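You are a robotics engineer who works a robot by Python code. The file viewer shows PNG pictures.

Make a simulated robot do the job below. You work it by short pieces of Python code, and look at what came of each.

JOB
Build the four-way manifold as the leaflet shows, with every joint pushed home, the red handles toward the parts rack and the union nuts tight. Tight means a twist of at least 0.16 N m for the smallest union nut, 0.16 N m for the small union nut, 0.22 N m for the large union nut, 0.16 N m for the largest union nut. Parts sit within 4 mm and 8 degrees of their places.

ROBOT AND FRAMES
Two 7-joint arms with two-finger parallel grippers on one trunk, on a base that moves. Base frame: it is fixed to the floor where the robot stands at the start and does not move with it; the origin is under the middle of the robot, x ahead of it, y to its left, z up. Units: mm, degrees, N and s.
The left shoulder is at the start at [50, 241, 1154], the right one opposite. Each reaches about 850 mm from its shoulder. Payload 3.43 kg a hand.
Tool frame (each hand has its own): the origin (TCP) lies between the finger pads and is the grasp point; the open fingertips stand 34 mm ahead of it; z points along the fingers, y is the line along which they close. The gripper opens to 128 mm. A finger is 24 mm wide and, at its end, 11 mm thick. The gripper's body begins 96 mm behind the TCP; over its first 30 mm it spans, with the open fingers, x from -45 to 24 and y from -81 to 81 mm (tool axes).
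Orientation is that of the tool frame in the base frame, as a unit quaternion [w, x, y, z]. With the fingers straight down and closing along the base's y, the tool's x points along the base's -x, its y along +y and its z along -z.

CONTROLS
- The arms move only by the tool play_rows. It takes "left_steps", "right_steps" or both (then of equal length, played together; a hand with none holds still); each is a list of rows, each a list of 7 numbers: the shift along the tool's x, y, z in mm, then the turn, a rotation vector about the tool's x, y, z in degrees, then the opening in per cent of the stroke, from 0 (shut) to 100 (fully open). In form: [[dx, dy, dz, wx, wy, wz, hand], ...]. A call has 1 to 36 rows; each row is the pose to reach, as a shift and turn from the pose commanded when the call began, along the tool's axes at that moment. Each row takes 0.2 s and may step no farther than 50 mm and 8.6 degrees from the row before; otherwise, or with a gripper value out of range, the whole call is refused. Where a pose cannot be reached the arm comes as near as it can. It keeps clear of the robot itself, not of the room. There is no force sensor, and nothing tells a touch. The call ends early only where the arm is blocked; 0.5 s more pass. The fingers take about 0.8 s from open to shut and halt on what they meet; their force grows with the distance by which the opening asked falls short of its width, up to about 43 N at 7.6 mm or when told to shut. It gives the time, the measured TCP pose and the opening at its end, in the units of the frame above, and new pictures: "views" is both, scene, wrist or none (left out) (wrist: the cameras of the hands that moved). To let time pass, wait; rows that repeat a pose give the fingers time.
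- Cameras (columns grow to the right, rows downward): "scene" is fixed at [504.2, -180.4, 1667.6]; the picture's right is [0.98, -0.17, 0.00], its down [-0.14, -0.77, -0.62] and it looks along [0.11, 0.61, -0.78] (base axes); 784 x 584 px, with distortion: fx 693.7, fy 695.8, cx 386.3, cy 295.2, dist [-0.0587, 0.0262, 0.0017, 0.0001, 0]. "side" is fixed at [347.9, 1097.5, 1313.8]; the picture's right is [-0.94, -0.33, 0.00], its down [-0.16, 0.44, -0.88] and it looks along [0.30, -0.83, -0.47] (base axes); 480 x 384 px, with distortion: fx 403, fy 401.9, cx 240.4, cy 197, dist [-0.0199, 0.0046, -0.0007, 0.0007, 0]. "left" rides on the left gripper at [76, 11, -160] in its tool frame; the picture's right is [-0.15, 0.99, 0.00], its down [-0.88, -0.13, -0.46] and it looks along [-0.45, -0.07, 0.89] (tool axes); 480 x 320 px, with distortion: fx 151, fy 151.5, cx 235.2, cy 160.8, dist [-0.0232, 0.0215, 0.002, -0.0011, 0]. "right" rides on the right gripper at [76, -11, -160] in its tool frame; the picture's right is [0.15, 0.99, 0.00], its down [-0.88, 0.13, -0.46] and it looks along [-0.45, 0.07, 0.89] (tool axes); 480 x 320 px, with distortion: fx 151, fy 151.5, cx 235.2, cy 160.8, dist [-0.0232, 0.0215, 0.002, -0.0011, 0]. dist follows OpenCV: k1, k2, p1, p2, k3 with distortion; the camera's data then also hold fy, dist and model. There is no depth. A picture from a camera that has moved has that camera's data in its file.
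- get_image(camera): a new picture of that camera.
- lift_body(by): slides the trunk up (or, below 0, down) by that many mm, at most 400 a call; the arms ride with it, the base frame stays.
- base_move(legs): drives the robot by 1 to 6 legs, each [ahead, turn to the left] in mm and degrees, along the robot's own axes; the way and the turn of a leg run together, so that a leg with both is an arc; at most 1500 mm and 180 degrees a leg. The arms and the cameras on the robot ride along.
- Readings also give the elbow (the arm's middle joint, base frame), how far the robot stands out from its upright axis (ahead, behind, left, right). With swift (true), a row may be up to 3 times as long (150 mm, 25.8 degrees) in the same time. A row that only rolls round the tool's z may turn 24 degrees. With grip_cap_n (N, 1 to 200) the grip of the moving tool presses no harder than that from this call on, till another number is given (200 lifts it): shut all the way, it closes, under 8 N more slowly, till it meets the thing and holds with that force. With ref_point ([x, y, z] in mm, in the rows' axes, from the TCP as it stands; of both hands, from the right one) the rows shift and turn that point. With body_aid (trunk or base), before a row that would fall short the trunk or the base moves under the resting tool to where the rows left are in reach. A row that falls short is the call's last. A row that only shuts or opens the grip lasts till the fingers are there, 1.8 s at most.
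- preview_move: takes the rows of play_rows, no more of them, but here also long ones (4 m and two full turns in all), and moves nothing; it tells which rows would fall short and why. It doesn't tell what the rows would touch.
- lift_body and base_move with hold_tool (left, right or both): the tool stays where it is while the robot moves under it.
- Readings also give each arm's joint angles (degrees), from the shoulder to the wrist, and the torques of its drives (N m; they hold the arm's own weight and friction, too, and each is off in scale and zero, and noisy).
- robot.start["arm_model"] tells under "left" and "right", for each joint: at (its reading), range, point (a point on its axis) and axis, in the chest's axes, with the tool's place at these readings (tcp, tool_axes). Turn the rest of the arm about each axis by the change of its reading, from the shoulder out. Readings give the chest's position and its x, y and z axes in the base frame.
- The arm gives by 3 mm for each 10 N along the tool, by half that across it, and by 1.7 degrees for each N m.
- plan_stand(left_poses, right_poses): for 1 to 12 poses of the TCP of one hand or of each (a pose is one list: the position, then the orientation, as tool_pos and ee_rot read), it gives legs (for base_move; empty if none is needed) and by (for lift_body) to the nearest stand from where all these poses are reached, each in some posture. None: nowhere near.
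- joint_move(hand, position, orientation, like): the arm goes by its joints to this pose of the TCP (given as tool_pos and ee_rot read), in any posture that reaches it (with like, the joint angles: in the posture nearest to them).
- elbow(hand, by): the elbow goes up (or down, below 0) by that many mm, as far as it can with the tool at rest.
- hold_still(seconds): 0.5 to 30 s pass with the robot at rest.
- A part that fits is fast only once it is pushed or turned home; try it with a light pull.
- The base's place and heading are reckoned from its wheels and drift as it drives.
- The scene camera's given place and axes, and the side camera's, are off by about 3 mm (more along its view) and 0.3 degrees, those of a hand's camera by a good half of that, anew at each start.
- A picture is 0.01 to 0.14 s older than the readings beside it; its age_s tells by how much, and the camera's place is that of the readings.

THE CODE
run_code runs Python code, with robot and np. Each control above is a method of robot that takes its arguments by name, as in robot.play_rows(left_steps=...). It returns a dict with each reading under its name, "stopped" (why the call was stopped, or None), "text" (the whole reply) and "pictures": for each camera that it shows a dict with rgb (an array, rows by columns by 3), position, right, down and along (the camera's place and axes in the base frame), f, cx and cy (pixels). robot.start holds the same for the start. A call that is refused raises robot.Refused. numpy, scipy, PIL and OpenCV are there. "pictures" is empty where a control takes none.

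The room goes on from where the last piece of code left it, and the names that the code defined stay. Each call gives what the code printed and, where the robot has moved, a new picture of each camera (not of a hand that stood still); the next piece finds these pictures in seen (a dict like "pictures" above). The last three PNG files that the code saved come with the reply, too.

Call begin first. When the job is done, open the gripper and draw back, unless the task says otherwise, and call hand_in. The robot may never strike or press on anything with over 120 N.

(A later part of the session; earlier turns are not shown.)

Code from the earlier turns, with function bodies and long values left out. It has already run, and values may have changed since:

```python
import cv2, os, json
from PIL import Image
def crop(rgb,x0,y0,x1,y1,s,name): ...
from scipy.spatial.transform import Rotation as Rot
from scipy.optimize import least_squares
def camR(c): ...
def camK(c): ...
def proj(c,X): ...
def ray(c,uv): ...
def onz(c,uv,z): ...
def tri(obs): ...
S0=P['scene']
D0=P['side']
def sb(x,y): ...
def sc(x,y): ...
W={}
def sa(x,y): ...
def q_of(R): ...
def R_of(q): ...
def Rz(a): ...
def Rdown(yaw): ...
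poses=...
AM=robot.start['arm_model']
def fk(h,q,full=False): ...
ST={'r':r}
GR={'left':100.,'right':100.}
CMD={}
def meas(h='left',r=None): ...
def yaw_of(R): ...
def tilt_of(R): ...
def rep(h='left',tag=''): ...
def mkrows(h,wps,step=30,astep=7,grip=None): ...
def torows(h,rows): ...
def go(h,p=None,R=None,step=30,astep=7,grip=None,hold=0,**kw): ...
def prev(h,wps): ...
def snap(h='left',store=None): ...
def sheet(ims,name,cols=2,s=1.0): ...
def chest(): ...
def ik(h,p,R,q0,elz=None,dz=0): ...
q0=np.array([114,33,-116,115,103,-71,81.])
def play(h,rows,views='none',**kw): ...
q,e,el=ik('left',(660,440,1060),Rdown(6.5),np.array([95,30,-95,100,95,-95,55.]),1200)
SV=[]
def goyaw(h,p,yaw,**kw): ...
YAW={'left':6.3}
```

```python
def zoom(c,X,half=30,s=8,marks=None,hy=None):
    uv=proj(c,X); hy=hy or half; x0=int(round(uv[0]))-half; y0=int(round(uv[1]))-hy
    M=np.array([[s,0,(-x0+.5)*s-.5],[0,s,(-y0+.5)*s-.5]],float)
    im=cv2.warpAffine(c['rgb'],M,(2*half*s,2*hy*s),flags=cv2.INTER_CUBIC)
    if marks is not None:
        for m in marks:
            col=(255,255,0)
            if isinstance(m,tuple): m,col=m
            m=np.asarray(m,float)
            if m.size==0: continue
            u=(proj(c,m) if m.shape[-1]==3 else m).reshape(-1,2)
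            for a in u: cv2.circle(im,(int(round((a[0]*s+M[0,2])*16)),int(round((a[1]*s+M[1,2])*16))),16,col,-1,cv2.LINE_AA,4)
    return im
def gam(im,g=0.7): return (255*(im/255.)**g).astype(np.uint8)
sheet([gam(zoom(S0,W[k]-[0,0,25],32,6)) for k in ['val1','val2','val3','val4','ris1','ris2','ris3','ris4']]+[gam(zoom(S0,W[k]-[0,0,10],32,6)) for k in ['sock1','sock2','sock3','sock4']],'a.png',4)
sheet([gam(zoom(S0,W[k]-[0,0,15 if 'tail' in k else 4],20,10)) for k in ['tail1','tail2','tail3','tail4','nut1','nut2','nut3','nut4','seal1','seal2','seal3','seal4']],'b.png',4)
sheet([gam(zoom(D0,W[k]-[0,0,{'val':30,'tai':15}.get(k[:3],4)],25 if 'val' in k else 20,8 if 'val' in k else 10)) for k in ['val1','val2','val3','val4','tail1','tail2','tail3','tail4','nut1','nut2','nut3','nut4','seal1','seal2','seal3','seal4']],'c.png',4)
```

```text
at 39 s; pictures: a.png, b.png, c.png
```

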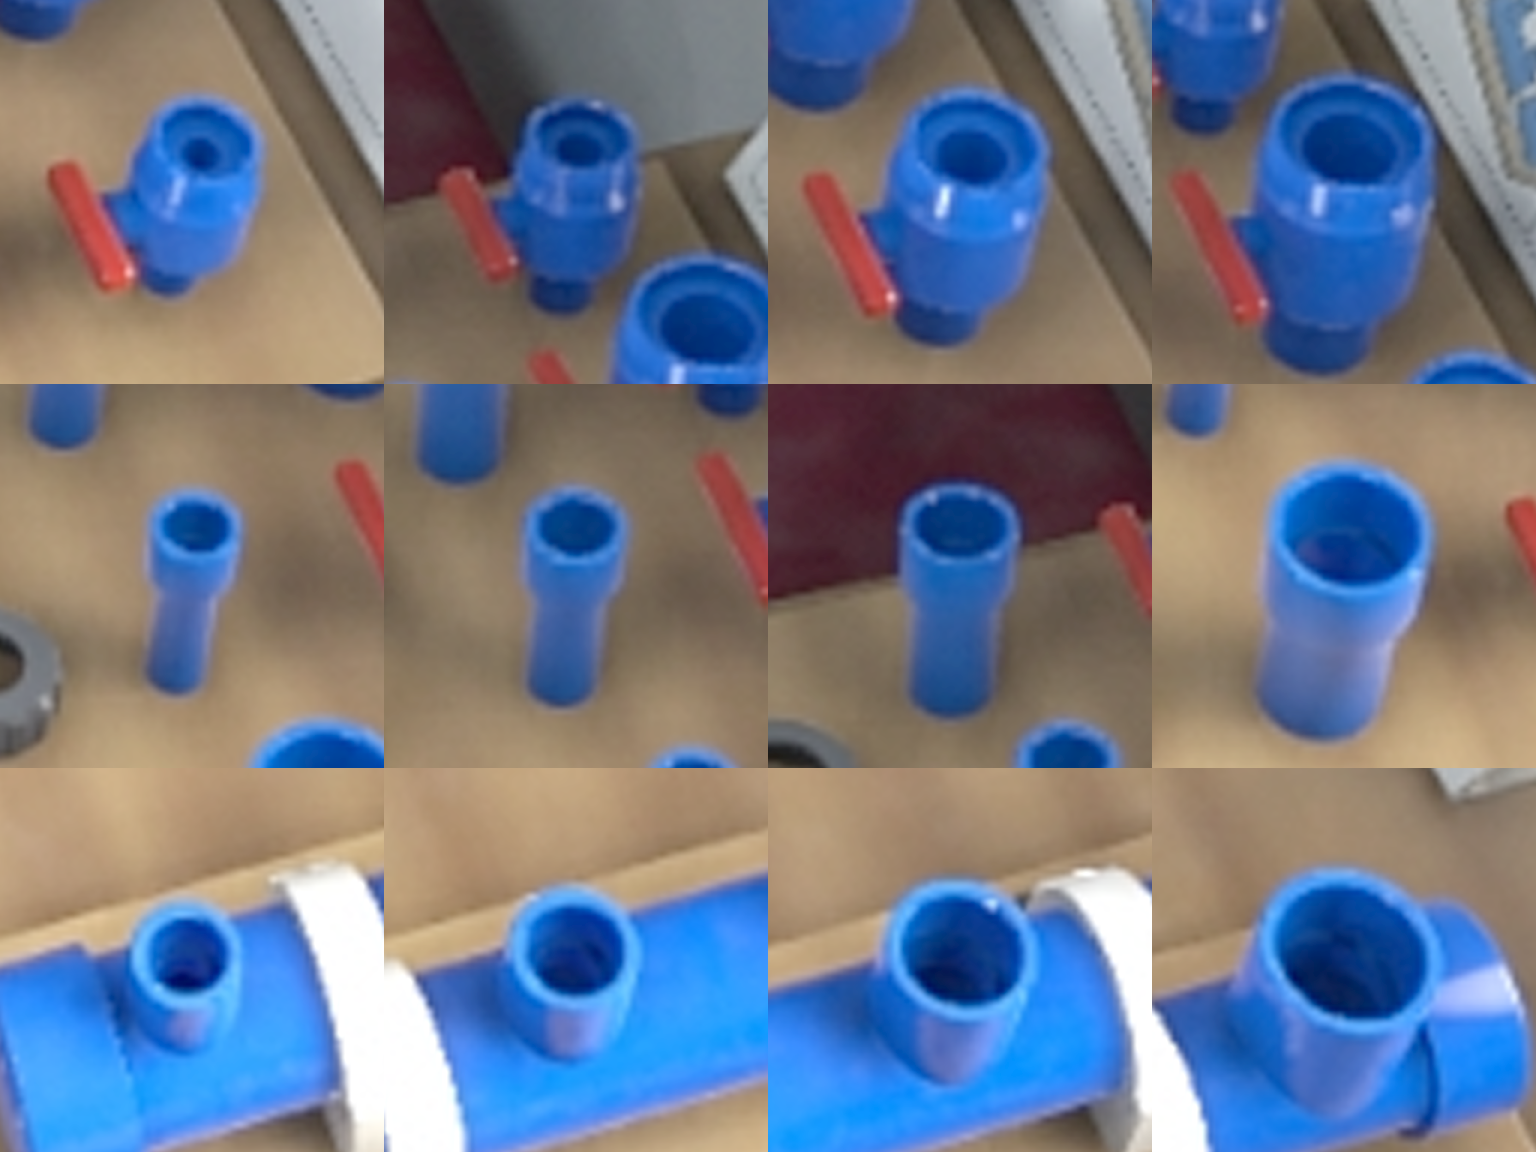

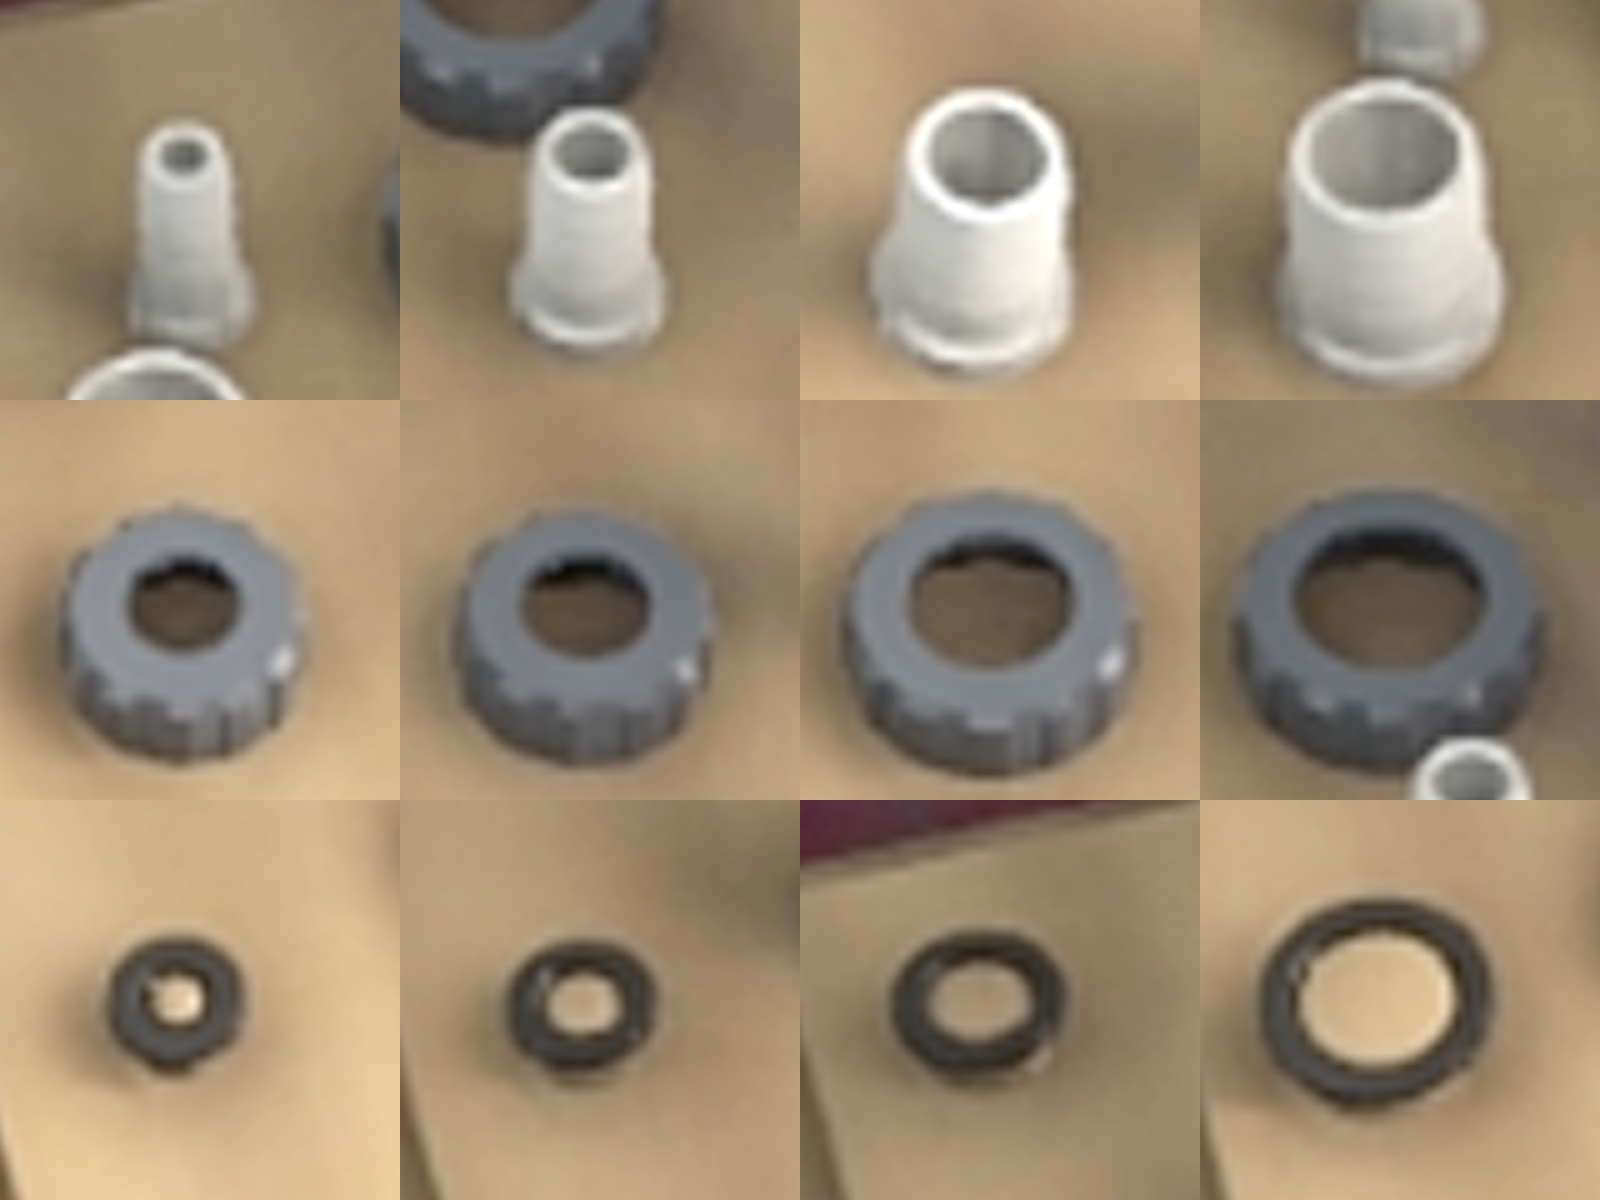

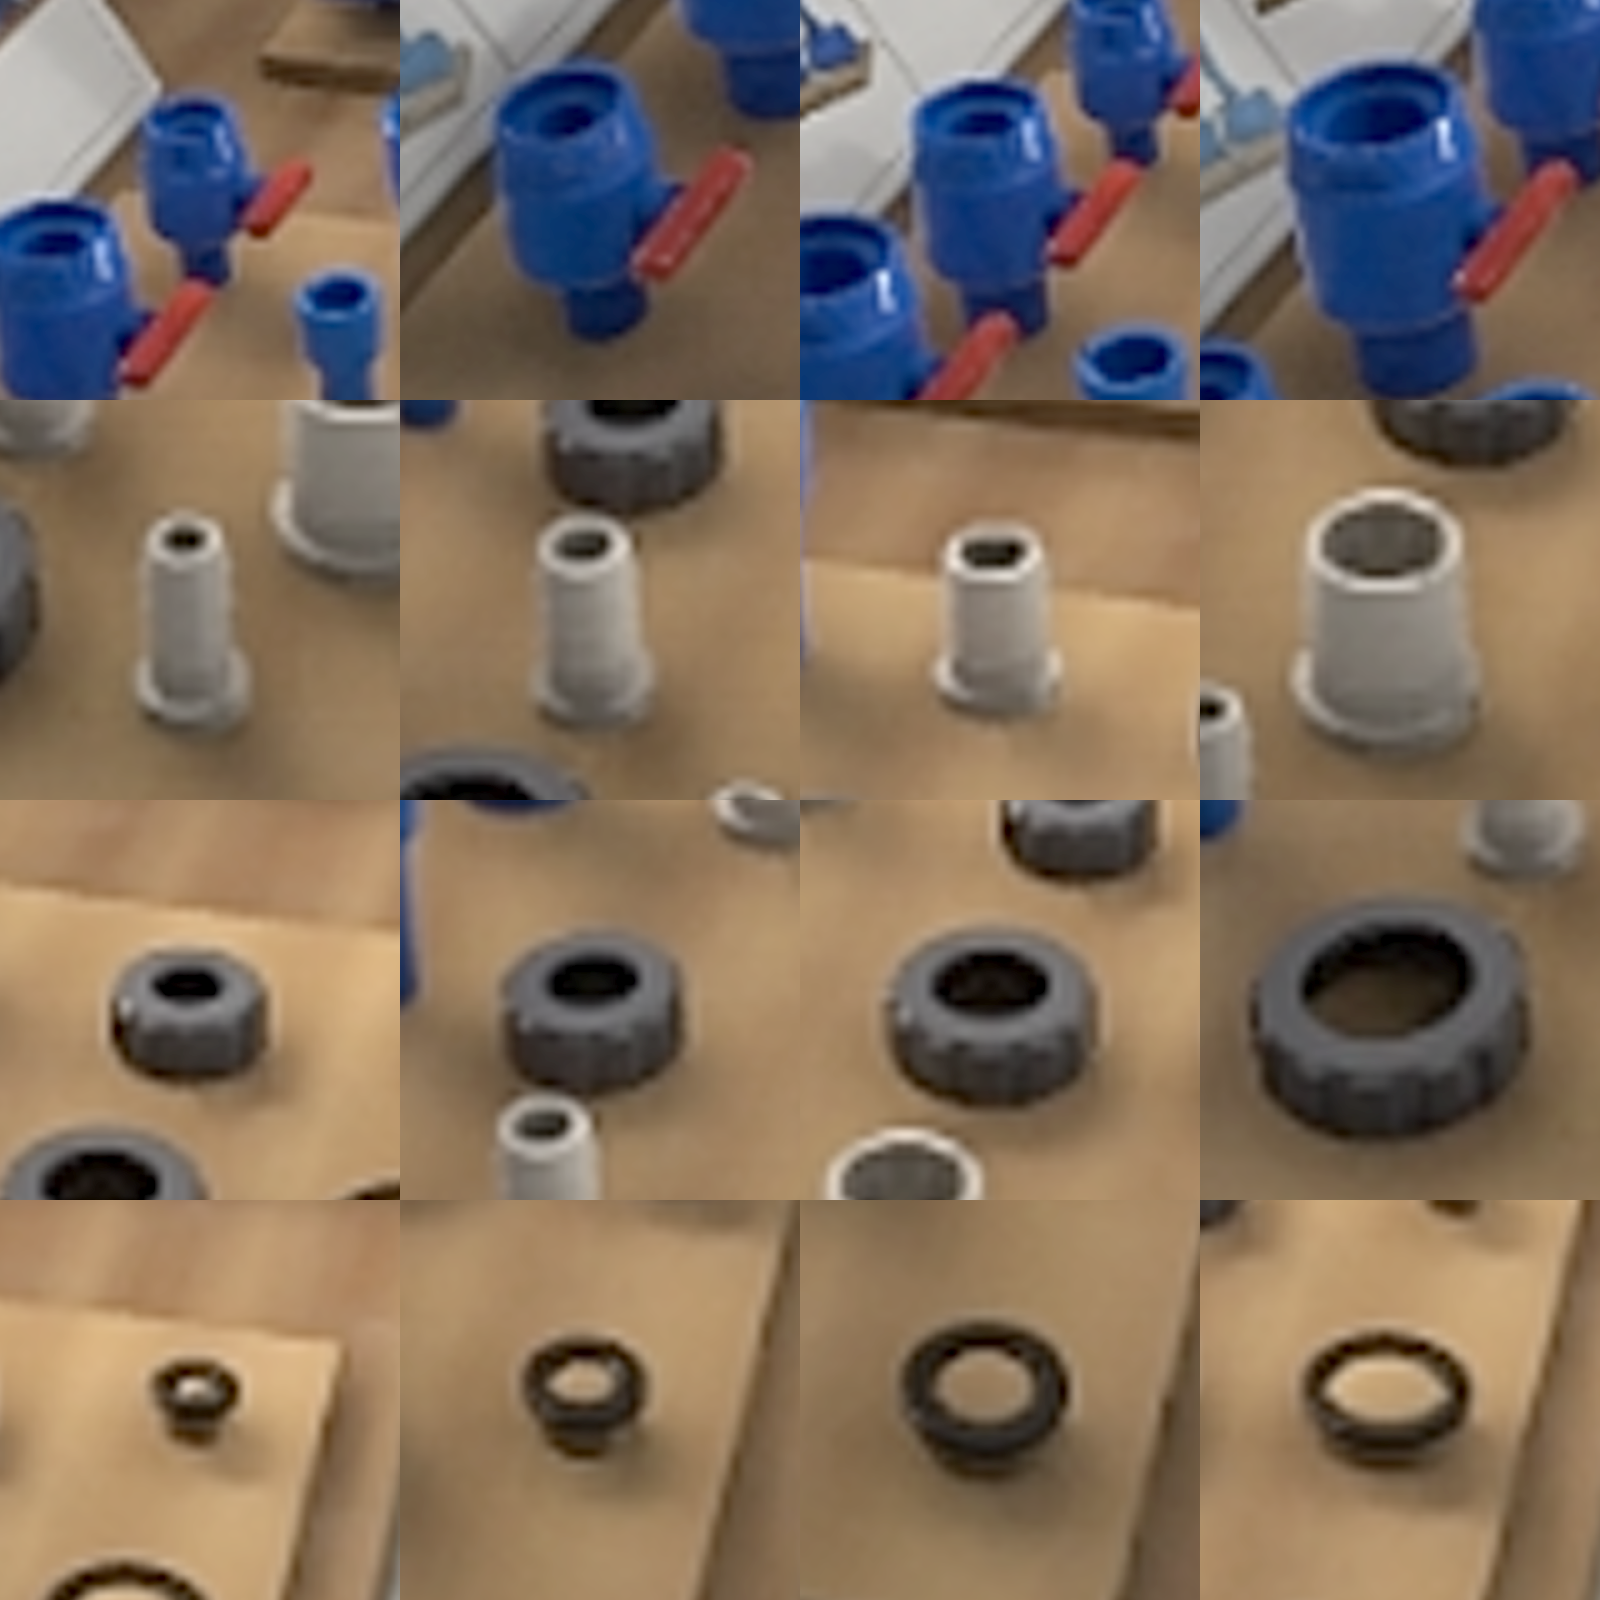

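```python
import time
src=r'''
from scipy.ndimage import map_coordinates
DS={1:16,2:20,3:25,4:32}
def profile(kind,i,G):
    g=lambda k:G[f'{kind}{i}:{k}']; d=DS[i]/2
    if kind=='sock': v=[(g('ri'),-18),(g('ro'),-18),(g('ro'),0),(g('ri'),0)]; ce=[2,3]; se=[1]
    if kind=='ris':
        H=g('H'); v=[(d-2,0),(g('r'),0),(g('r'),H-g('b')-5),(g('ro'),H-g('b')),(g('ro'),H),(g('ri'),H),(g('ri'),H-g('b')),(d-2,H-g('b'))]; ce=[1,4,5]; se=[1,3]
    if kind=='val':
        H=g('H'); v=[(g('rh'),0),(g('r'),0),(g('r'),g('s')),(g('rb'),g('s')),(g('rb'),H-g('t')),(g('rt2'),H-g('t')),(g('rt'),H),(g('ri'),H),(g('ri'),H-g('dep')),(g('rh'),H-g('dep'))]; ce=[1,3,6,7,9]; se=[1,3,5]
    if kind=='tail':
        H=g('H'); v=[(g('ri'),0),(g('rf'),0),(g('rf'),3.5),(g('r'),3.5),(g('r'),H-8),(g('rt'),H),(g('ri'),H)]; ce=[1,5,6]; se=[3]
    if kind=='nut':
        H=g('H'); v=[(g('ro')-4,0),(g('ro'),0),(g('ro'),H-2),(g('ro')-2,H),(g('ri'),H),(g('ri'),H-3),(g('ro')-4,H-3)]; ce=[1,2,4]; se=[1]
    if kind=='seal':
        H=g('H'); v=[(g('ri'),0),(g('ro'),0),(g('ro'),H),(g('ri'),H)]; ce=[0,1,2,3]; se=[]
    return np.array(v,float),ce,se
def okind(n): return n.rstrip('0123456789'),int(n[-1])
def opose(n,G):
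    return np.array([G[n+'.x'],G[n+'.y'],G[n+'.z']]),Rot.from_rotvec([-np.radians(G.get(n+'.ty',0)),np.radians(G.get(n+'.tx',0)),0]).as_matrix()
def solid(n,G):
    v,_,_=profile(*okind(n),G); z0=v[:,1].min()-1; s=8
    m=np.zeros((int((v[:,1].max()-z0+1)*s),int((v[:,0].max()+1)*s)),np.uint8)
    cv2.fillPoly(m,[np.round((v-[0,z0])*s).astype(np.int32)],1); m=cv2.erode(m,np.ones((3,3),np.uint8))
    p,R=opose(n,G); return (m,z0,s,p,R,v)
def blocked(X,C,sol):
    m,z0,s,p,R,v=sol; cen=p+R@[0,0,(v[:,1].max()+v[:,1].min())/2]; rad=np.hypot(v[:,0].max(),np.ptp(v[:,1])/2)
    d=C-X; d/=np.linalg.norm(d,axis=1)[:,None]; t0=((cen-X)*d).sum(1); dist=np.linalg.norm(X+d*t0[:,None]-cen,axis=1)
    out=np.zeros(len(X),bool); k=np.where((dist<rad)&(t0>-rad))[0]
    if len(k)==0: return out
    t=np.maximum(t0[k,None]+np.arange(-rad,rad,0.6)[None],0.5)
    Y=(X[k,None]+d[k,None]*t[...,None]-p)@R
    ri=(np.hypot(Y[...,0],Y[...,1])*s+.5).astype(int); zi=((Y[...,2]-z0)*s+.5).astype(int)
    ok=(ri<m.shape[1])&(zi>=0)&(zi<m.shape[0])
    out[k]=(m[np.clip(zi,0,m.shape[0]-1),np.clip(ri,0,m.shape[1]-1)]*ok).any(1); return out
def boxblock(X,C,p,R,lo,hi):
    a=(X-p)@R; b=(C-p)@R; d=b-a; d=np.where(abs(d)<1e-9,1e-9,d)
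    t1=(np.array(lo)-a)/d; t2=(np.array(hi)-a)/d
    return np.maximum(np.minimum(t1,t2).max(1),0)<np.minimum(np.maximum(t1,t2).min(1),1)
def handblock(X,c):
    o=np.zeros(len(X),bool)
    if 'tp' not in c: return o
    p,R,g=c['tp'],c['tR'],c['g']/2; C=c['position']
    for sg in(1,-1):
        for z0,z1,th in[(-100,0,21),(0,36,15)]:
            ys=sorted([sg*(g-1),sg*(g+th)]); o|=boxblock(X,C,p,R,[-14.5,ys[0],z0],[14.5,ys[1],z1])
    o|=boxblock(X,C,p,R,[-47,-84,-150],[26,84,-94]); return o
def cand(n,G,c,sp=1.5):
    v,ce,se=profile(*okind(n),G); p,R=opose(n,G); Cl=(c['position']-p)@R; mm=np.linalg.norm(Cl)/c['f']*sp
    J=[];T=[];TH=[];TG=[]
    for j in ce:
        N=max(12,int(2*np.pi*v[j,0]/mm)); th=np.arange(N)*2*np.pi/N
        J+=[j]*N;T+=[0]*N;TH+=list(th);TG+=list(np.c_[-np.sin(th),np.cos(th),0*th])
    for j in se:
        a,b=v[j],v[(j+1)%len(v)]; dr,dz=b-a; D=np.hypot(*Cl[:2]); k=(a[0]+dr/dz*(Cl[2]-a[1]))/D
        if abs(k)>=0.98: continue
        N=max(1,int(abs(dz)*D/np.linalg.norm(Cl)/mm))
        for sg in(1,-1):
            th=np.arctan2(Cl[1],Cl[0])+sg*np.arccos(k)
            J+=[j]*N;T+=list((np.arange(N)+.5)/N);TH+=[th]*N;TG+=[np.array([dr*np.cos(th),dr*np.sin(th),dz])/np.hypot(dr,dz)]*N
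    return np.array(J),np.array(T,float),np.array(TH),np.array(TG)@R.T
def points(n,G,J,T,TH):
    v,_,_=profile(*okind(n),G); p,R=opose(n,G); rz=v[J]*(1-T[:,None])+v[(J+1)%len(v)]*T[:,None]
    return p+np.c_[rz[:,0]*np.cos(TH),rz[:,0]*np.sin(TH),rz[:,1]]@R.T
def visedges(n,G,c,sols,sp=1.5):
    J,T,TH,TG=cand(n,G,c,sp); X=points(n,G,J,T,TH)
    Y=(X-c['position'])@camR(c).T; ok=(Y[:,2]>20)&(np.hypot(Y[:,0],Y[:,1])<1.5*Y[:,2])
    u=proj(c,X); h,w=c['rgb'].shape[:2]; ok&=(u[:,0]>4)&(u[:,0]<w-5)&(u[:,1]>4)&(u[:,1]<h-5)
    if ok.any():
        ok&=~handblock(X,c)
        for s in sols: ok&=~blocked(X,c['position'],s)
    t=proj(c,X+TG*.1)-u; t/=np.linalg.norm(t,axis=1)[:,None]+1e-12
    return J[ok],T[ok],TH[ok],X[ok],u[ok],t[ok]
def findedge(c,u,t,win):
    if 'fl' not in c: c['fl']=[cv2.GaussianBlur((255*(c['rgb'][...,k]/255.)**0.8).astype(np.float32),(0,0),0.4) for k in range(3)]
    nn=np.c_[-t[:,1],t[:,0]]; s=np.arange(-win-.75,win+.751,.125); a=np.array([-.7,0,.7])
    q=u[:,None,None]+nn[:,None,None]*s[None,:,None,None]+t[:,None,None]*a[None,None,:,None]
    mx=q[...,0].reshape(len(u),-1).astype(np.float32);my=q[...,1].reshape(len(u),-1).astype(np.float32)
    I=np.stack([cv2.remap(f,mx,my,cv2.INTER_CUBIC).reshape(q.shape[:-1]).mean(2) for f in c['fl']],-1)
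    g=np.linalg.norm(I[:,8:]-I[:,:-8],axis=-1); s=s[4:-4]
    pk=np.zeros_like(g,bool); pk[:,1:-1]=(g[:,1:-1]>=g[:,2:])&(g[:,1:-1]>g[:,:-2])
    sc_=np.where(pk,g*np.exp(-.5*(s/win)**2*2),0); k=sc_.argmax(1); ii=np.arange(len(u)); st=np.where(sc_[ii,k]>0,g[ii,k],0)
    w=np.clip(g-0.8*g[ii,k][:,None],0,None)*(abs(s[None]-s[k][:,None])<.7); off=(w*s).sum(1)/(w.sum(1)+1e-9)
    return u+nn*off[:,None],nn,st
def camadj(c,G):
    # world pose of a picture's camera: mount correction, then a correction of this picture's own
    o=dict(c); R=camR(c); p=np.array(c['position'],float); n=c['cam']
    m=np.array([G.get(f'{n}#{k}',0.) for k in range(6)]); e=np.array([G.get(f"im{c.get('id')}#{k}",0.) for k in range(6)])
    p=p+m[:3]@R; R=Rot.from_rotvec(np.radians(m[3:])).as_matrix().T@R
    E=Rot.from_rotvec(np.radians(e[3:])).as_matrix(); piv=c['tp'] if (n in('left','right')) else p
    p=piv+E@(p-piv)+e[:3]; R=R@E.T
    if n in('left','right'): o['tp']=c['tp']+e[:3]; o['tR']=E@c['tR']
    o['position']=p;o['right'],o['down'],o['along']=R; return o
def fit(G,ims,objs,free,wins,occ=None,cb=None,sig=0.45,minst=10,verb=True,sp=1.5,tie=None):
    # free: {name:(prior value, sigma)}
    names=list(free); ix={k:i for i,k in enumerate(names)}; tie=tie or (lambda G:None)
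    for k in names: G.setdefault(k,free[k][0])
    tie(G)
    for win in wins:
        sols=[solid(n,G) for n in (occ or objs)]; obs=[]
        for c in ims:
            if 'fl' not in c: findedge(c,np.array([[9.,9]]),np.array([[1.,0]]),1)
            ca=camadj(c,G)
            for n in objs:
                if n in c.get('skip',()): continue
                J,T,TH,X,u,t=visedges(n,G,ca,sols,sp)
                if len(J)<3: continue
                um,nn,st=findedge(c,u,t,win); k=st>minst
                if cb: k&=cb(n,c,J,T,TH,X)
                if k.sum()>2: obs.append((c,n,J[k],T[k],TH[k],um[k],nn[k],np.minimum(st[k]/40,1)**.5))
        for it in range(2):
            A=np.diag([1/free[k][1]**2 for k in names]); b=np.array([(free[k][0]-G[k])/free[k][1]**2 for k in names]); allr=[]
            Gs={}
            for k in names:
                G2=dict(G);G2[k]+=.01;tie(G2);Gs[k]=G2
            dep={n:[k for k in names if '#' not in k and any(Gs[k][m]!=G[m] for m in G if m.startswith(n+'.') or m.startswith(n+':'))] for n in objs}
            cc={}
            for c,n,J,T,TH,um,nn,w in obs:
                if id(c) not in cc:
                    ck=[k for k in names if k.startswith(c['cam']+'#') or k.startswith(f"im{c.get('id')}#")]
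                    cc[id(c)]=(camadj(c,G),ck,[camadj(c,Gs[k]) for k in ck])
                ca,ck,cas=cc[id(c)]; X=points(n,G,J,T,TH); r0=((proj(ca,X)-um)*nn).sum(1)
                cols=[((proj(a,X)-um)*nn).sum(1) for a in cas]+[((proj(ca,points(n,Gs[k],J,T,TH))-um)*nn).sum(1) for k in dep[n]]
                allr.append(r0)
                if not cols: continue
                Jm=(np.array(cols).T-r0[:,None])/.01; ww=w**2/(1+(r0/(0.35*max(win,1.2)))**2)/sig**2
                ii=[ix[k] for k in ck+dep[n]]; A[np.ix_(ii,ii)]+=Jm.T@(Jm*ww[:,None]); b[ii]-=Jm.T@(ww*r0)
            dx=np.linalg.solve(A,b)
            for k,v in zip(names,dx): G[k]+=v
            tie(G)
        allr=np.concatenate(allr)
        if verb: print('win',win,'n',len(allr),'mad %.2f'%np.median(abs(allr)),'step %.2f'%abs(dx).max())
    return dict(zip(names,np.sqrt(np.diag(np.linalg.inv(A))))),obs
def overlay(c,G,objs,X=None,half=30,s=6,occ=None,hy=None):
    ca=camadj(c,G); sols=[solid(n,G) for n in (occ or objs)]; m=[visedges(n,G,ca,sols,1.5)[4] for n in objs]
    if X is not None: return zoom({**ca,'rgb':gam(c['rgb'])},X,half,s,m,hy)
    im=cv2.resize(gam(c['rgb']),None,fx=s,fy=s,interpolation=cv2.INTER_CUBIC)
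    for a in np.concatenate(m): cv2.circle(im,(int((a[0]+.5)*s),int((a[1]+.5)*s)),0 if s<3 else 1,(255,255,0),-1)
    return im
'''
open('vis.py','w').write(src); exec(src)
G={}
for i,d in DS.items():
    d2=d/2
    for k,dct in {'sock':dict(ri=d2+.4,ro=d2+3.4),'ris':dict(H=W[f'ris{i}'][2]-768,r=d2,ro=d2+3,ri=d2+.4,b=[0,18,20,22,24][i]),
      'val':dict(H=W[f'val{i}'][2]-768,r=d2,s=[0,14,16,19,22][i],rb=d2+8.5,t=12,rt2=d2+7.5,rt=d2+6,ri=d2+3.5,dep=7,rh=d2-3),
      'tail':dict(H=40,rf=d2+3,r=d2-.3,rt=d2-1.5,ri=d2-4),'nut':dict(H=17.5,ro=d2+11,ri=d2+.6),'seal':dict(H=3,ro=d2+2.6,ri=d2-3)}.items():
        for a,v in dct.items(): G[f'{k}{i}:{a}']=float(v)
        w=W[f'{k}{i}']; G[f'{k}{i}.x'],G[f'{k}{i}.y']=w[:2]; G[f'{k}{i}.z']={'sock':w[2],'seal':w[2]-2}.get(k,768.)
OBJ=[f'{k}{i}' for k in['sock','ris','val','tail','nut','seal'] for i in DS]
S0['cam']='scene';D0['cam']='side';S0['id']='S0';D0['id']='D0'
for k,c in enumerate(SV): c['id']=f'sv{k}'
sheet([overlay(SV[k],G,OBJ,s=3)[:620,200:1300] for k in(0,2,4,7)],'a.png',2,0.8)
Image.fromarray(overlay(S0,G,OBJ,s=4)[760:2100,1100:2500]).save('b.png')
```

```text
at 39 s; pictures: a.png, b.png
```

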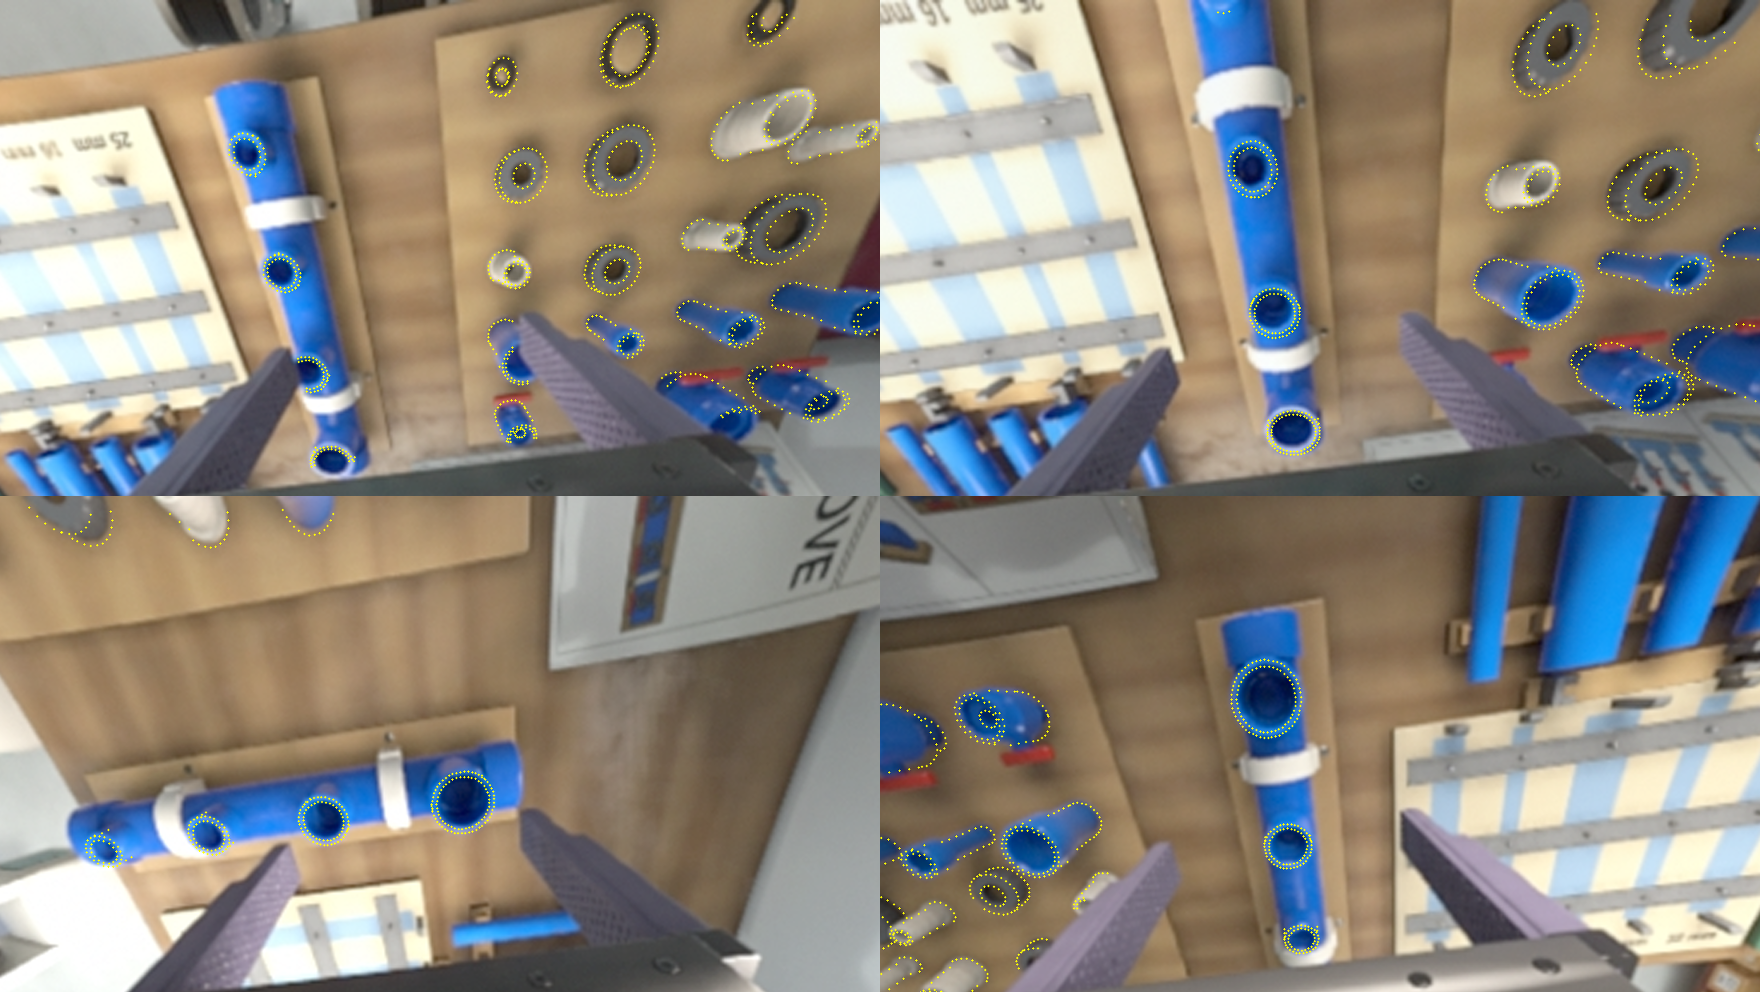

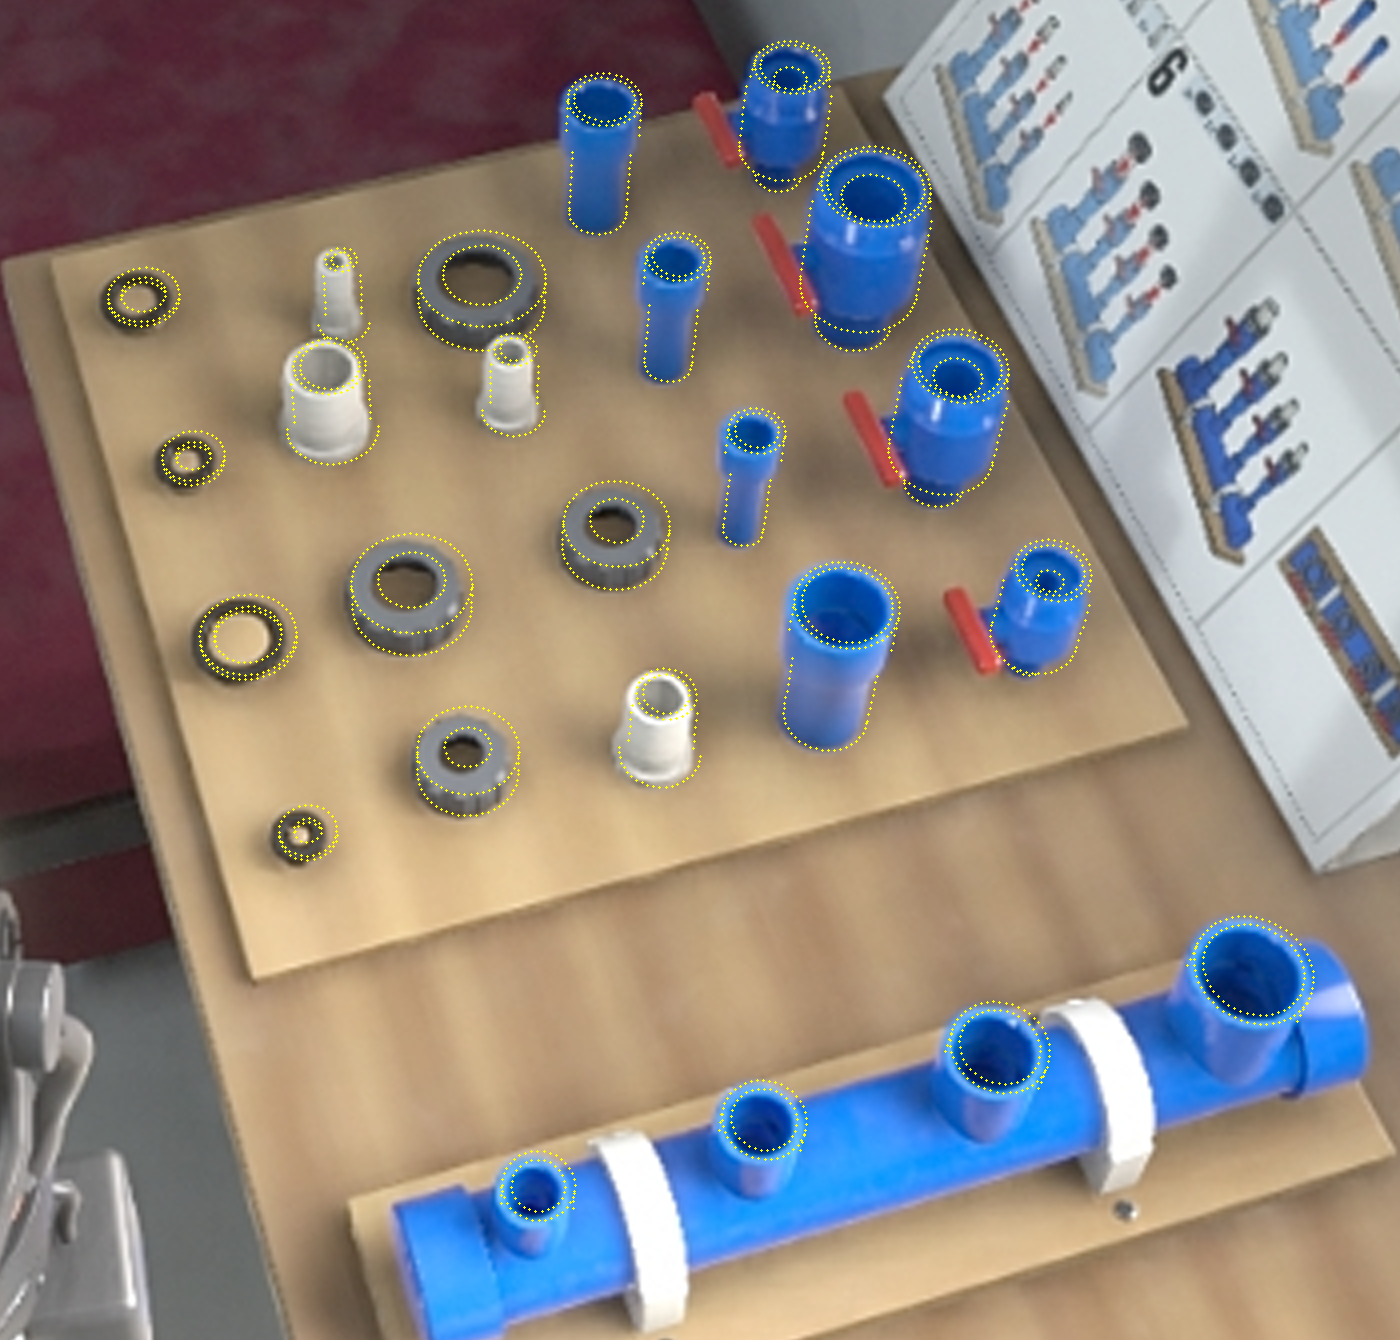

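```python
for p,y in [((720,330,915),-173.5),((600,450,915),-173.5),((700,560,915),-173.5),((760,520,915),-83.5),((600,520,915),-83.5),((600,350,915),-83.5),((760,340,915),-83.5),((810,420,915),6.5),((790,590,915),6.5),((620,560,900),6.5),((640,400,900),6.5)]:
    goyaw('left',p,y); rep(); c=snap('left',SV); c['id']=f'sv{len(SV)-1}'
sheet([c['rgb'][:220] for c in SV[8:]],'a.png',3,1.2)
```

```text
l p [721.4 329.8 914.8] yaw -173.2 tilt [-0.01  0.11] cmd-p [-1.4  0.2  0.2] g 128.0 q [82.3, 44.6, -89.4, 104.9, 83.5, -86.8, -113.4] tq [14.16, 0.23, 4.76, 0.09, -0.03, -0.04, -0.11] chz 1202.7 
 l p [600.3 448.3 914.1] yaw -173.2 tilt [0.11 0.12] cmd-p [-0.3  1.7  0.9] g 128.0 q [78.6, 78.1, -89.0, 130.3, 81.6, -83.9, -121.2] tq [8.14, 0.98, 4.04, 0.02, 0.03, -0.08, -0.06] chz 1202.7 
 l p [701.4 559.4 915.7] yaw -173.2 tilt [-0.01  0.11] cmd-p [-1.4  0.6 -0.7] g 128.0 q [78.7, 74.1, -85.6, 99.4, 85.8, -84.3, -148.4] tq [10.54, 2.47, 4.99, -0.42, 0.0, 0.05, -0.05] chz 1203.8 
 l p [761.5 520.7 913.9] yaw -83.3 tilt [-0.08 -0.09] cmd-p [-1.5 -0.7  1.1] g 128.0 q [82.9, 61.5, -88.8, 88.4, 86.8, -84.9, -56.8] tq [12.53, 0.78, 5.07, -0.45, -0.05, 0.04, -0.13] chz 1198.2 
 l p [600.4 517.9 915. ] yaw -83.5 tilt [0.16 0.01] cmd-p [-0.4  2.1  0. ] g 128.0 q [80.7, 87.9, -90.4, 125.0, 84.1, -82.1, -46.6] tq [6.74, 1.25, 4.09, -0.29, 0.02, -0.05, -0.19] chz 1198.3 
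 l p [598.3 350.1 915.7] yaw -83.4 tilt [0.08 0.09] cmd-p [ 1.7 -0.1 -0.7] g 128.0 q [80.2, 59.4, -90.9, 132.9, 80.1, -86.6, -10.3] tq [10.22, 1.43, 3.91, 0.74, 0.01, 0.01, -0.13] chz 1202.7 
 l p [758.1 340.8 915.7] yaw -83.5 tilt [-0.08 -0.09] cmd-p [ 1.9 -0.8 -0.7] g 128.0 q [82.3, 42.1, -88.7, 95.6, 84.1, -86.6, -30.7] tq [14.03, 0.61, 4.8, 0.14, -0.17, 0.14, -0.02] chz 1203.0 
 l p [810.4 420.9 915.4] yaw 6.5 tilt [-0.34 -0.02] cmd-p [-0.4 -0.9 -0.4] g 128.0 q [81.5, 44.3, -85.9, 79.8, 84.7, -87.3, 41.4] tq [15.93, 0.62, 4.61, -0.04, -0.16, 0.01, -0.16] chz 1199.5 
 l p [790.  588.1 915.7] yaw 6.8 tilt [-0.12  0.11] cmd-p [ 0.   1.9 -0.7] g 128.0 q [79.3, 59.2, -83.0, 71.7, 85.5, -86.3, 18.5] tq [14.24, 1.71, 4.31, 0.14, -0.16, -0.07, -0.04] chz 1204.5 
 l p [620.9 559.6 900. ] yaw 6.8 tilt [-0.12  0.11] cmd-p [-0.9  0.4  0. ] g 128.0 q [70.0, 87.6, -82.7, 116.1, 83.5, -79.2, 35.2] tq [7.44, 3.74, 4.61, -0.4, 0.01, -0.04, -0.13] chz 1204.5 
 l p [642.9 398.2 898. ] yaw 6.8 tilt [-0.13  0.22] cmd-p [-2.9  1.8  2. ] g 128.0 q [75.8, 63.7, -87.7, 122.7, 79.1, -84.9, 65.5] tq [10.18, 1.85, 4.17, 0.04, 0.07, 0.11, -0.11] chz 1201.6
at 60 s; pictures: scene, left, side, a.png
```

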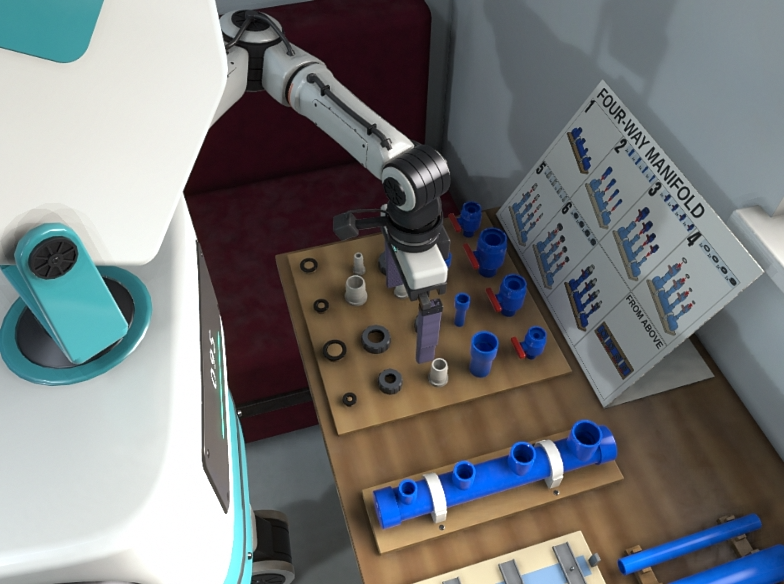

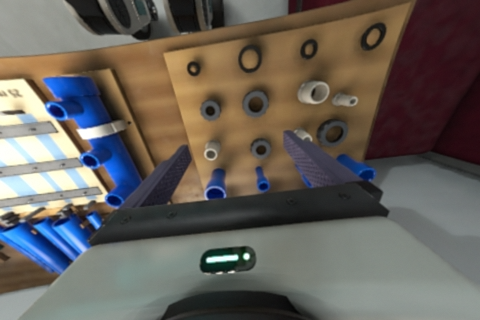

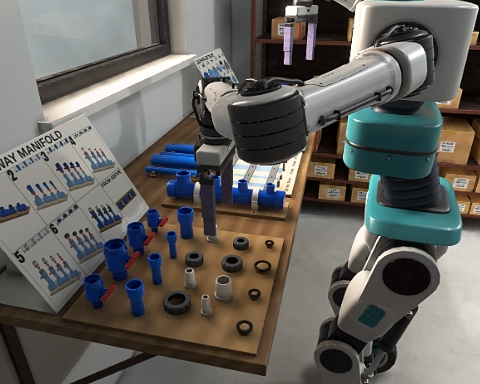

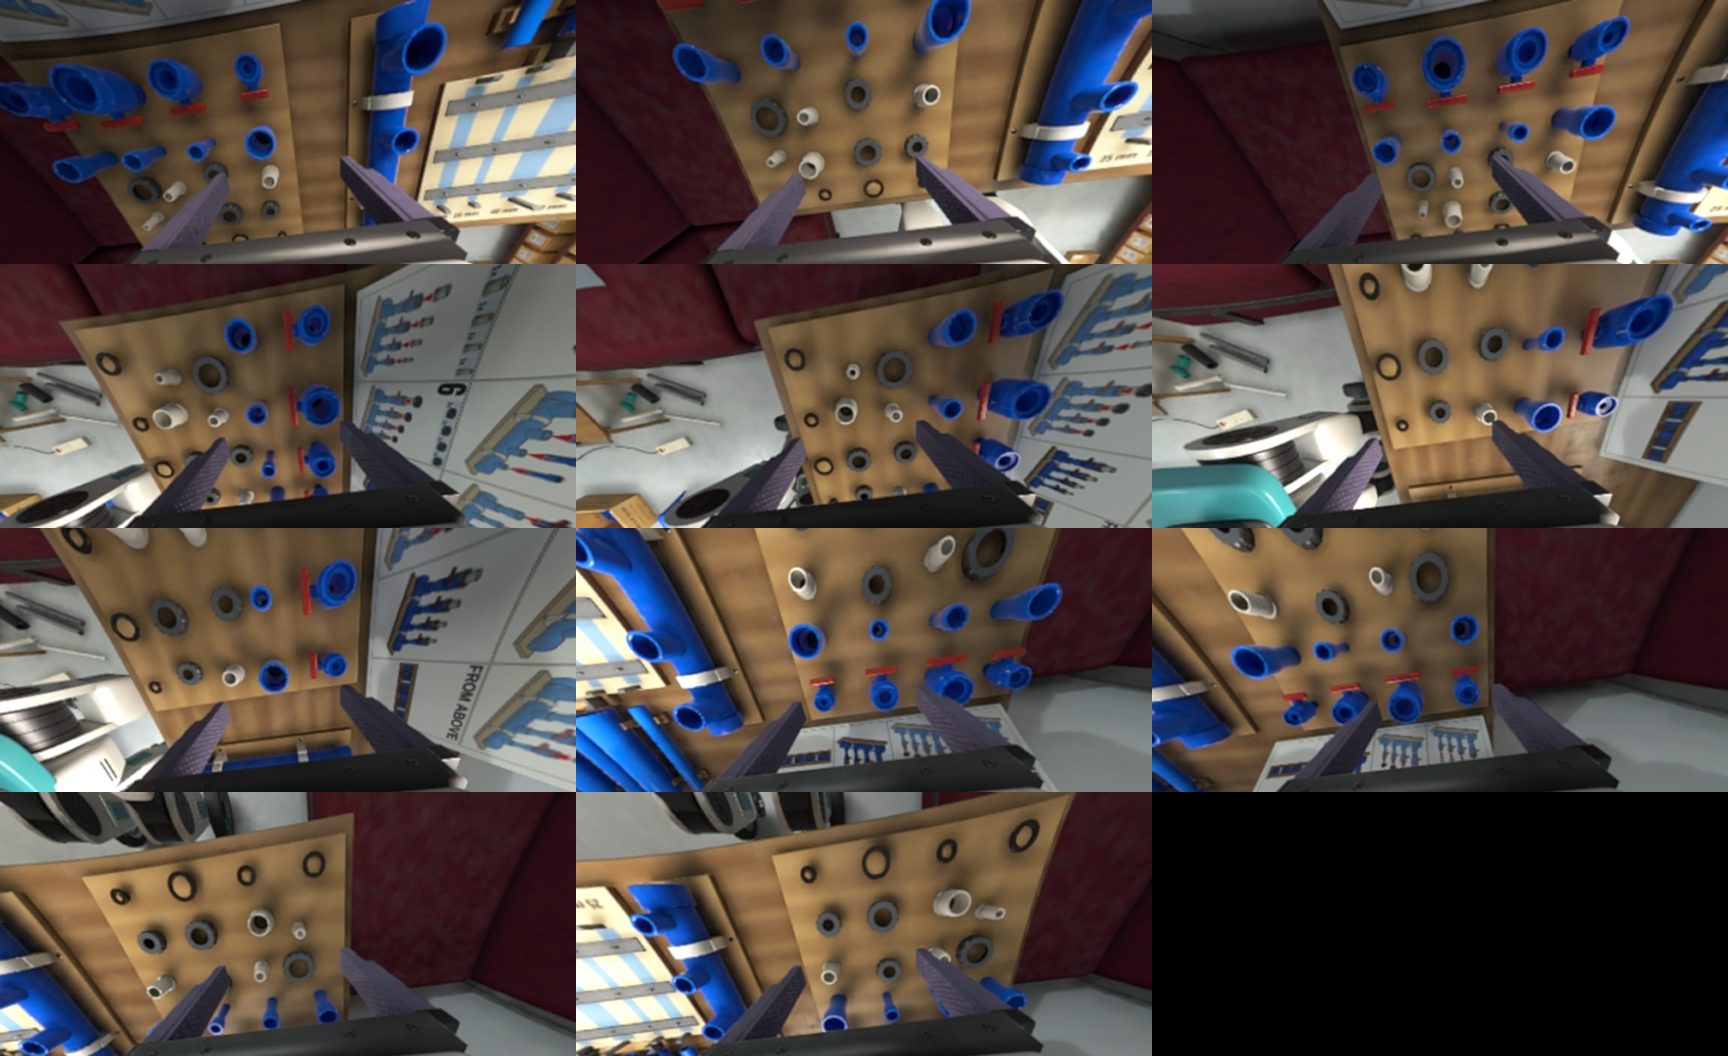

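```python
G['board']=768.
def tie0(G):
    for k in['ris','val','tail','nut']:
        for i in DS: G[f'{k}{i}.z']=G['board']
def camfree(ims):
    f={}
    for n,(a,b) in {'scene':(6,.5),'side':(6,.5),'left':(2,.2)}.items():
        for k in range(6): f[f'{n}#{k}']=(0.,a if k<3 else b)
    for c in ims:
        if c['cam']=='left':
            for k in range(6): f[f"im{c['id']}#{k}"]=(0.,0.6 if k<3 else 0.12)
    return f
G0=dict(G)
ims=[S0,D0]+SV
free=camfree(ims)
for n in OBJ:
    free[n+'.x']=(G[n+'.x'],5);free[n+'.y']=(G[n+'.y'],5)
    if okind(n)[0] in('sock','seal'): free[n+'.z']=(G[n+'.z'],5)
free['board']=(768.,5)
t=time.time()
fit(G,ims,OBJ,free,[3,2.5,2],tie=tie0,sp=2.5)
for k in G0:
    if ':' in k: free[k]=(G0[k],1.5)
sd,obs=fit(G,ims,OBJ,free,[2,1.5,1.2,1.2],tie=tie0,sp=2)
print(time.time()-t)
for n in['scene','side','left']: print(n,np.array([G[f'{n}#{k}'] for k in range(6)]))
for c in SV: print(c['id'],np.array([G[f"im{c['id']}#{k}"] for k in range(6)]))
for n in OBJ: print(n,opose(n,G)[0],{k.split(':')[1]:round(float(v),1) for k,v in G.items() if k.startswith(n+':')})
```

```text
win 3 n 13317 mad 0.67 step 5.57
win 2.5 n 13194 mad 0.49 step 1.22
win 2 n 13092 mad 0.43 step 0.55
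win 2 n 15727 mad 0.35 step 0.59
win 1.5 n 15450 mad 0.30 step 0.66
win 1.2 n 15165 mad 0.25 step 0.38
win 1.2 n 15110 mad 0.22 step 0.23
38.44965672492981
scene [1.81 0.38 3.17 0.04 0.09 0.1 ]
side [ 4.81  2.45 -1.94  0.13 -0.05  0.09]
left [-0.35  0.83  0.1  -0.2   0.08 -0.03]
sv0 [-0.18 -0.28  0.76 -0.    0.01  0.01]
sv1 [ 0.07  0.62  0.42 -0.    0.02  0.04]
sv2 [ 0.63  0.31  0.72 -0.01  0.02  0.01]
sv3 [-0.79 -0.25 -0.41 -0.01  0.06  0.16]
sv4 [ 0.18 -0.59  0.05  0.02  0.05 -0.03]
sv5 [-0.72 -0.83 -0.06 -0.03  0.06 -0.08]
sv6 [ 0.48 -0.33  0.05 -0.06 -0.06  0.16]
sv7 [ 0.61 -0.4  -0.22 -0.05 -0.06  0.01]
sv8 [-0.94  0.19  0.34 -0.1  -0.04  0.01]
sv9 [ 0.14  0.38 -1.12 -0.03  0.02 -0.03]
sv10 [ 0.22  0.53  0.1   0.13  0.12 -0.05]
sv11 [-0.31 -0.29  0.21 -0.02 -0.07  0.02]
sv12 [ 0.14 -0.59  0.73 -0.02 -0.14 -0.06]
sv13 [ 0.01  0.69 -0.35  0.01 -0.05 -0.03]
sv14 [ 0.24  0.83 -0.65  0.05  0.05 -0.02]
sv15 [ 0.06 -0.13 -0.2  -0.06 -0.    0.09]
sv16 [-0.1   0.06  0.64 -0.06 -0.06 -0.05]
sv17 [-0.3   0.08 -0.56 -0.02 -0.05 -0.15]
sv18 [ 0.43  0.39 -0.44 -0.01 -0.12  0.  ]
sock1 [594.07 159.96 843.38] {'ri': 7.9, 'ro': 11.8}
sock2 [668.4  168.41 845.57] {'ri': 9.8, 'ro': 14.0}
sock3 [747.8  177.48 848.05] {'ri': 12.5, 'ro': 16.4}
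sock4 [837.05 187.76 851.62] {'ri': 16.0, 'ro': 19.9}
ris1 [736.57 447.86 768.45] {'H': 63.0, 'r': 7.1, 'ro': 11.9, 'ri': 8.0, 'b': 18.0}
ris2 [726.33 537.4  768.45] {'H': 65.4, 'r': 9.3, 'ro': 13.6, 'ri': 10.2, 'b': 20.0}
ris3 [715.76 626.69 768.45] {'H': 68.0, 'r': 11.6, 'ro': 16.3, 'ri': 12.5, 'b': 22.0}
ris4 [746.92 358.4  768.45] {'H': 71.2, 'r': 15.4, 'ro': 19.8, 'ri': 16.1, 'b': 24.0}
val1 [830.93 368.54 768.45] {'H': 57.7, 'r': 7.0, 's': 14.4, 'rb': 14.9, 't': 12.1, 'rt2': 15.0, 'rt': 13.3, 'ri': 11.3, 'dep': 5.3, 'rh': 4.2}
val2 [800.06 636.82 768.45] {'H': 64.8, 'r': 9.2, 's': 15.7, 'rb': 17.3, 't': 11.7, 'rt2': 18.4, 'rt': 14.1, 'ri': 13.0, 'dep': 6.8, 'rh': 6.5}
val3 [820.82 457.66 768.45] {'H': 71.8, 'r': 11.6, 's': 19.8, 'rb': 19.9, 't': 12.1, 'rt2': 19.5, 'rt': 18.3, 'ri': 15.4, 'dep': 5.9, 'rh': 9.0}
val4 [810.6  547.35 768.45] {'H': 82.7, 'r': 15.4, 's': 23.5, 'rb': 23.6, 't': 12.0, 'rt2': 23.6, 'rt': 20.9, 'ri': 19.0, 'dep': 6.6, 'rh': 12.5}
tail1 [595.03 584.55 768.45] {'H': 38.6, 'rf': 10.2, 'r': 8.0, 'rt': 7.4, 'ri': 3.4}
tail2 [657.35 523.87 768.45] {'H': 38.6, 'rf': 12.0, 'r': 10.3, 'rt': 9.4, 'ri': 5.6}
tail3 [680.19 352.69 768.45] {'H': 38.9, 'rf': 14.7, 'r': 12.8, 'rt': 11.8, 'ri': 8.1}
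tail4 [581.79 528.77 768.45] {'H': 38.8, 'rf': 18.3, 'r': 16.3, 'rt': 15.2, 'ri': 11.7}
nut1 [607.39 355.83 768.45] {'H': 16.2, 'ro': 17.7, 'ri': 7.9}
nut2 [683.82 448.34 768.45] {'H': 16.3, 'ro': 19.9, 'ri': 10.0}
nut3 [599.24 435.09 768.45] {'H': 16.1, 'ro': 22.3, 'ri': 12.5}
nut4 [655.36 585.21 768.45] {'H': 16.1, 'ro': 25.9, 'ri': 16.2}
seal1 [542.96 335.25 778.18] {'H': 0.9, 'ro': 10.3, 'ri': 4.4}
seal2 [522.43 514.09 778.04] {'H': 0.9, 'ro': 12.3, 'ri': 6.5}
seal3 [512.26 603.64 777.76] {'H': 1.3, 'ro': 14.9, 'ri': 8.9}
seal4 [532.57 424.77 777.92] {'H': 1.0, 'ro': 18.3, 'ri': 12.6}
at 60 s; pictures: none, as the robot has not moved
```

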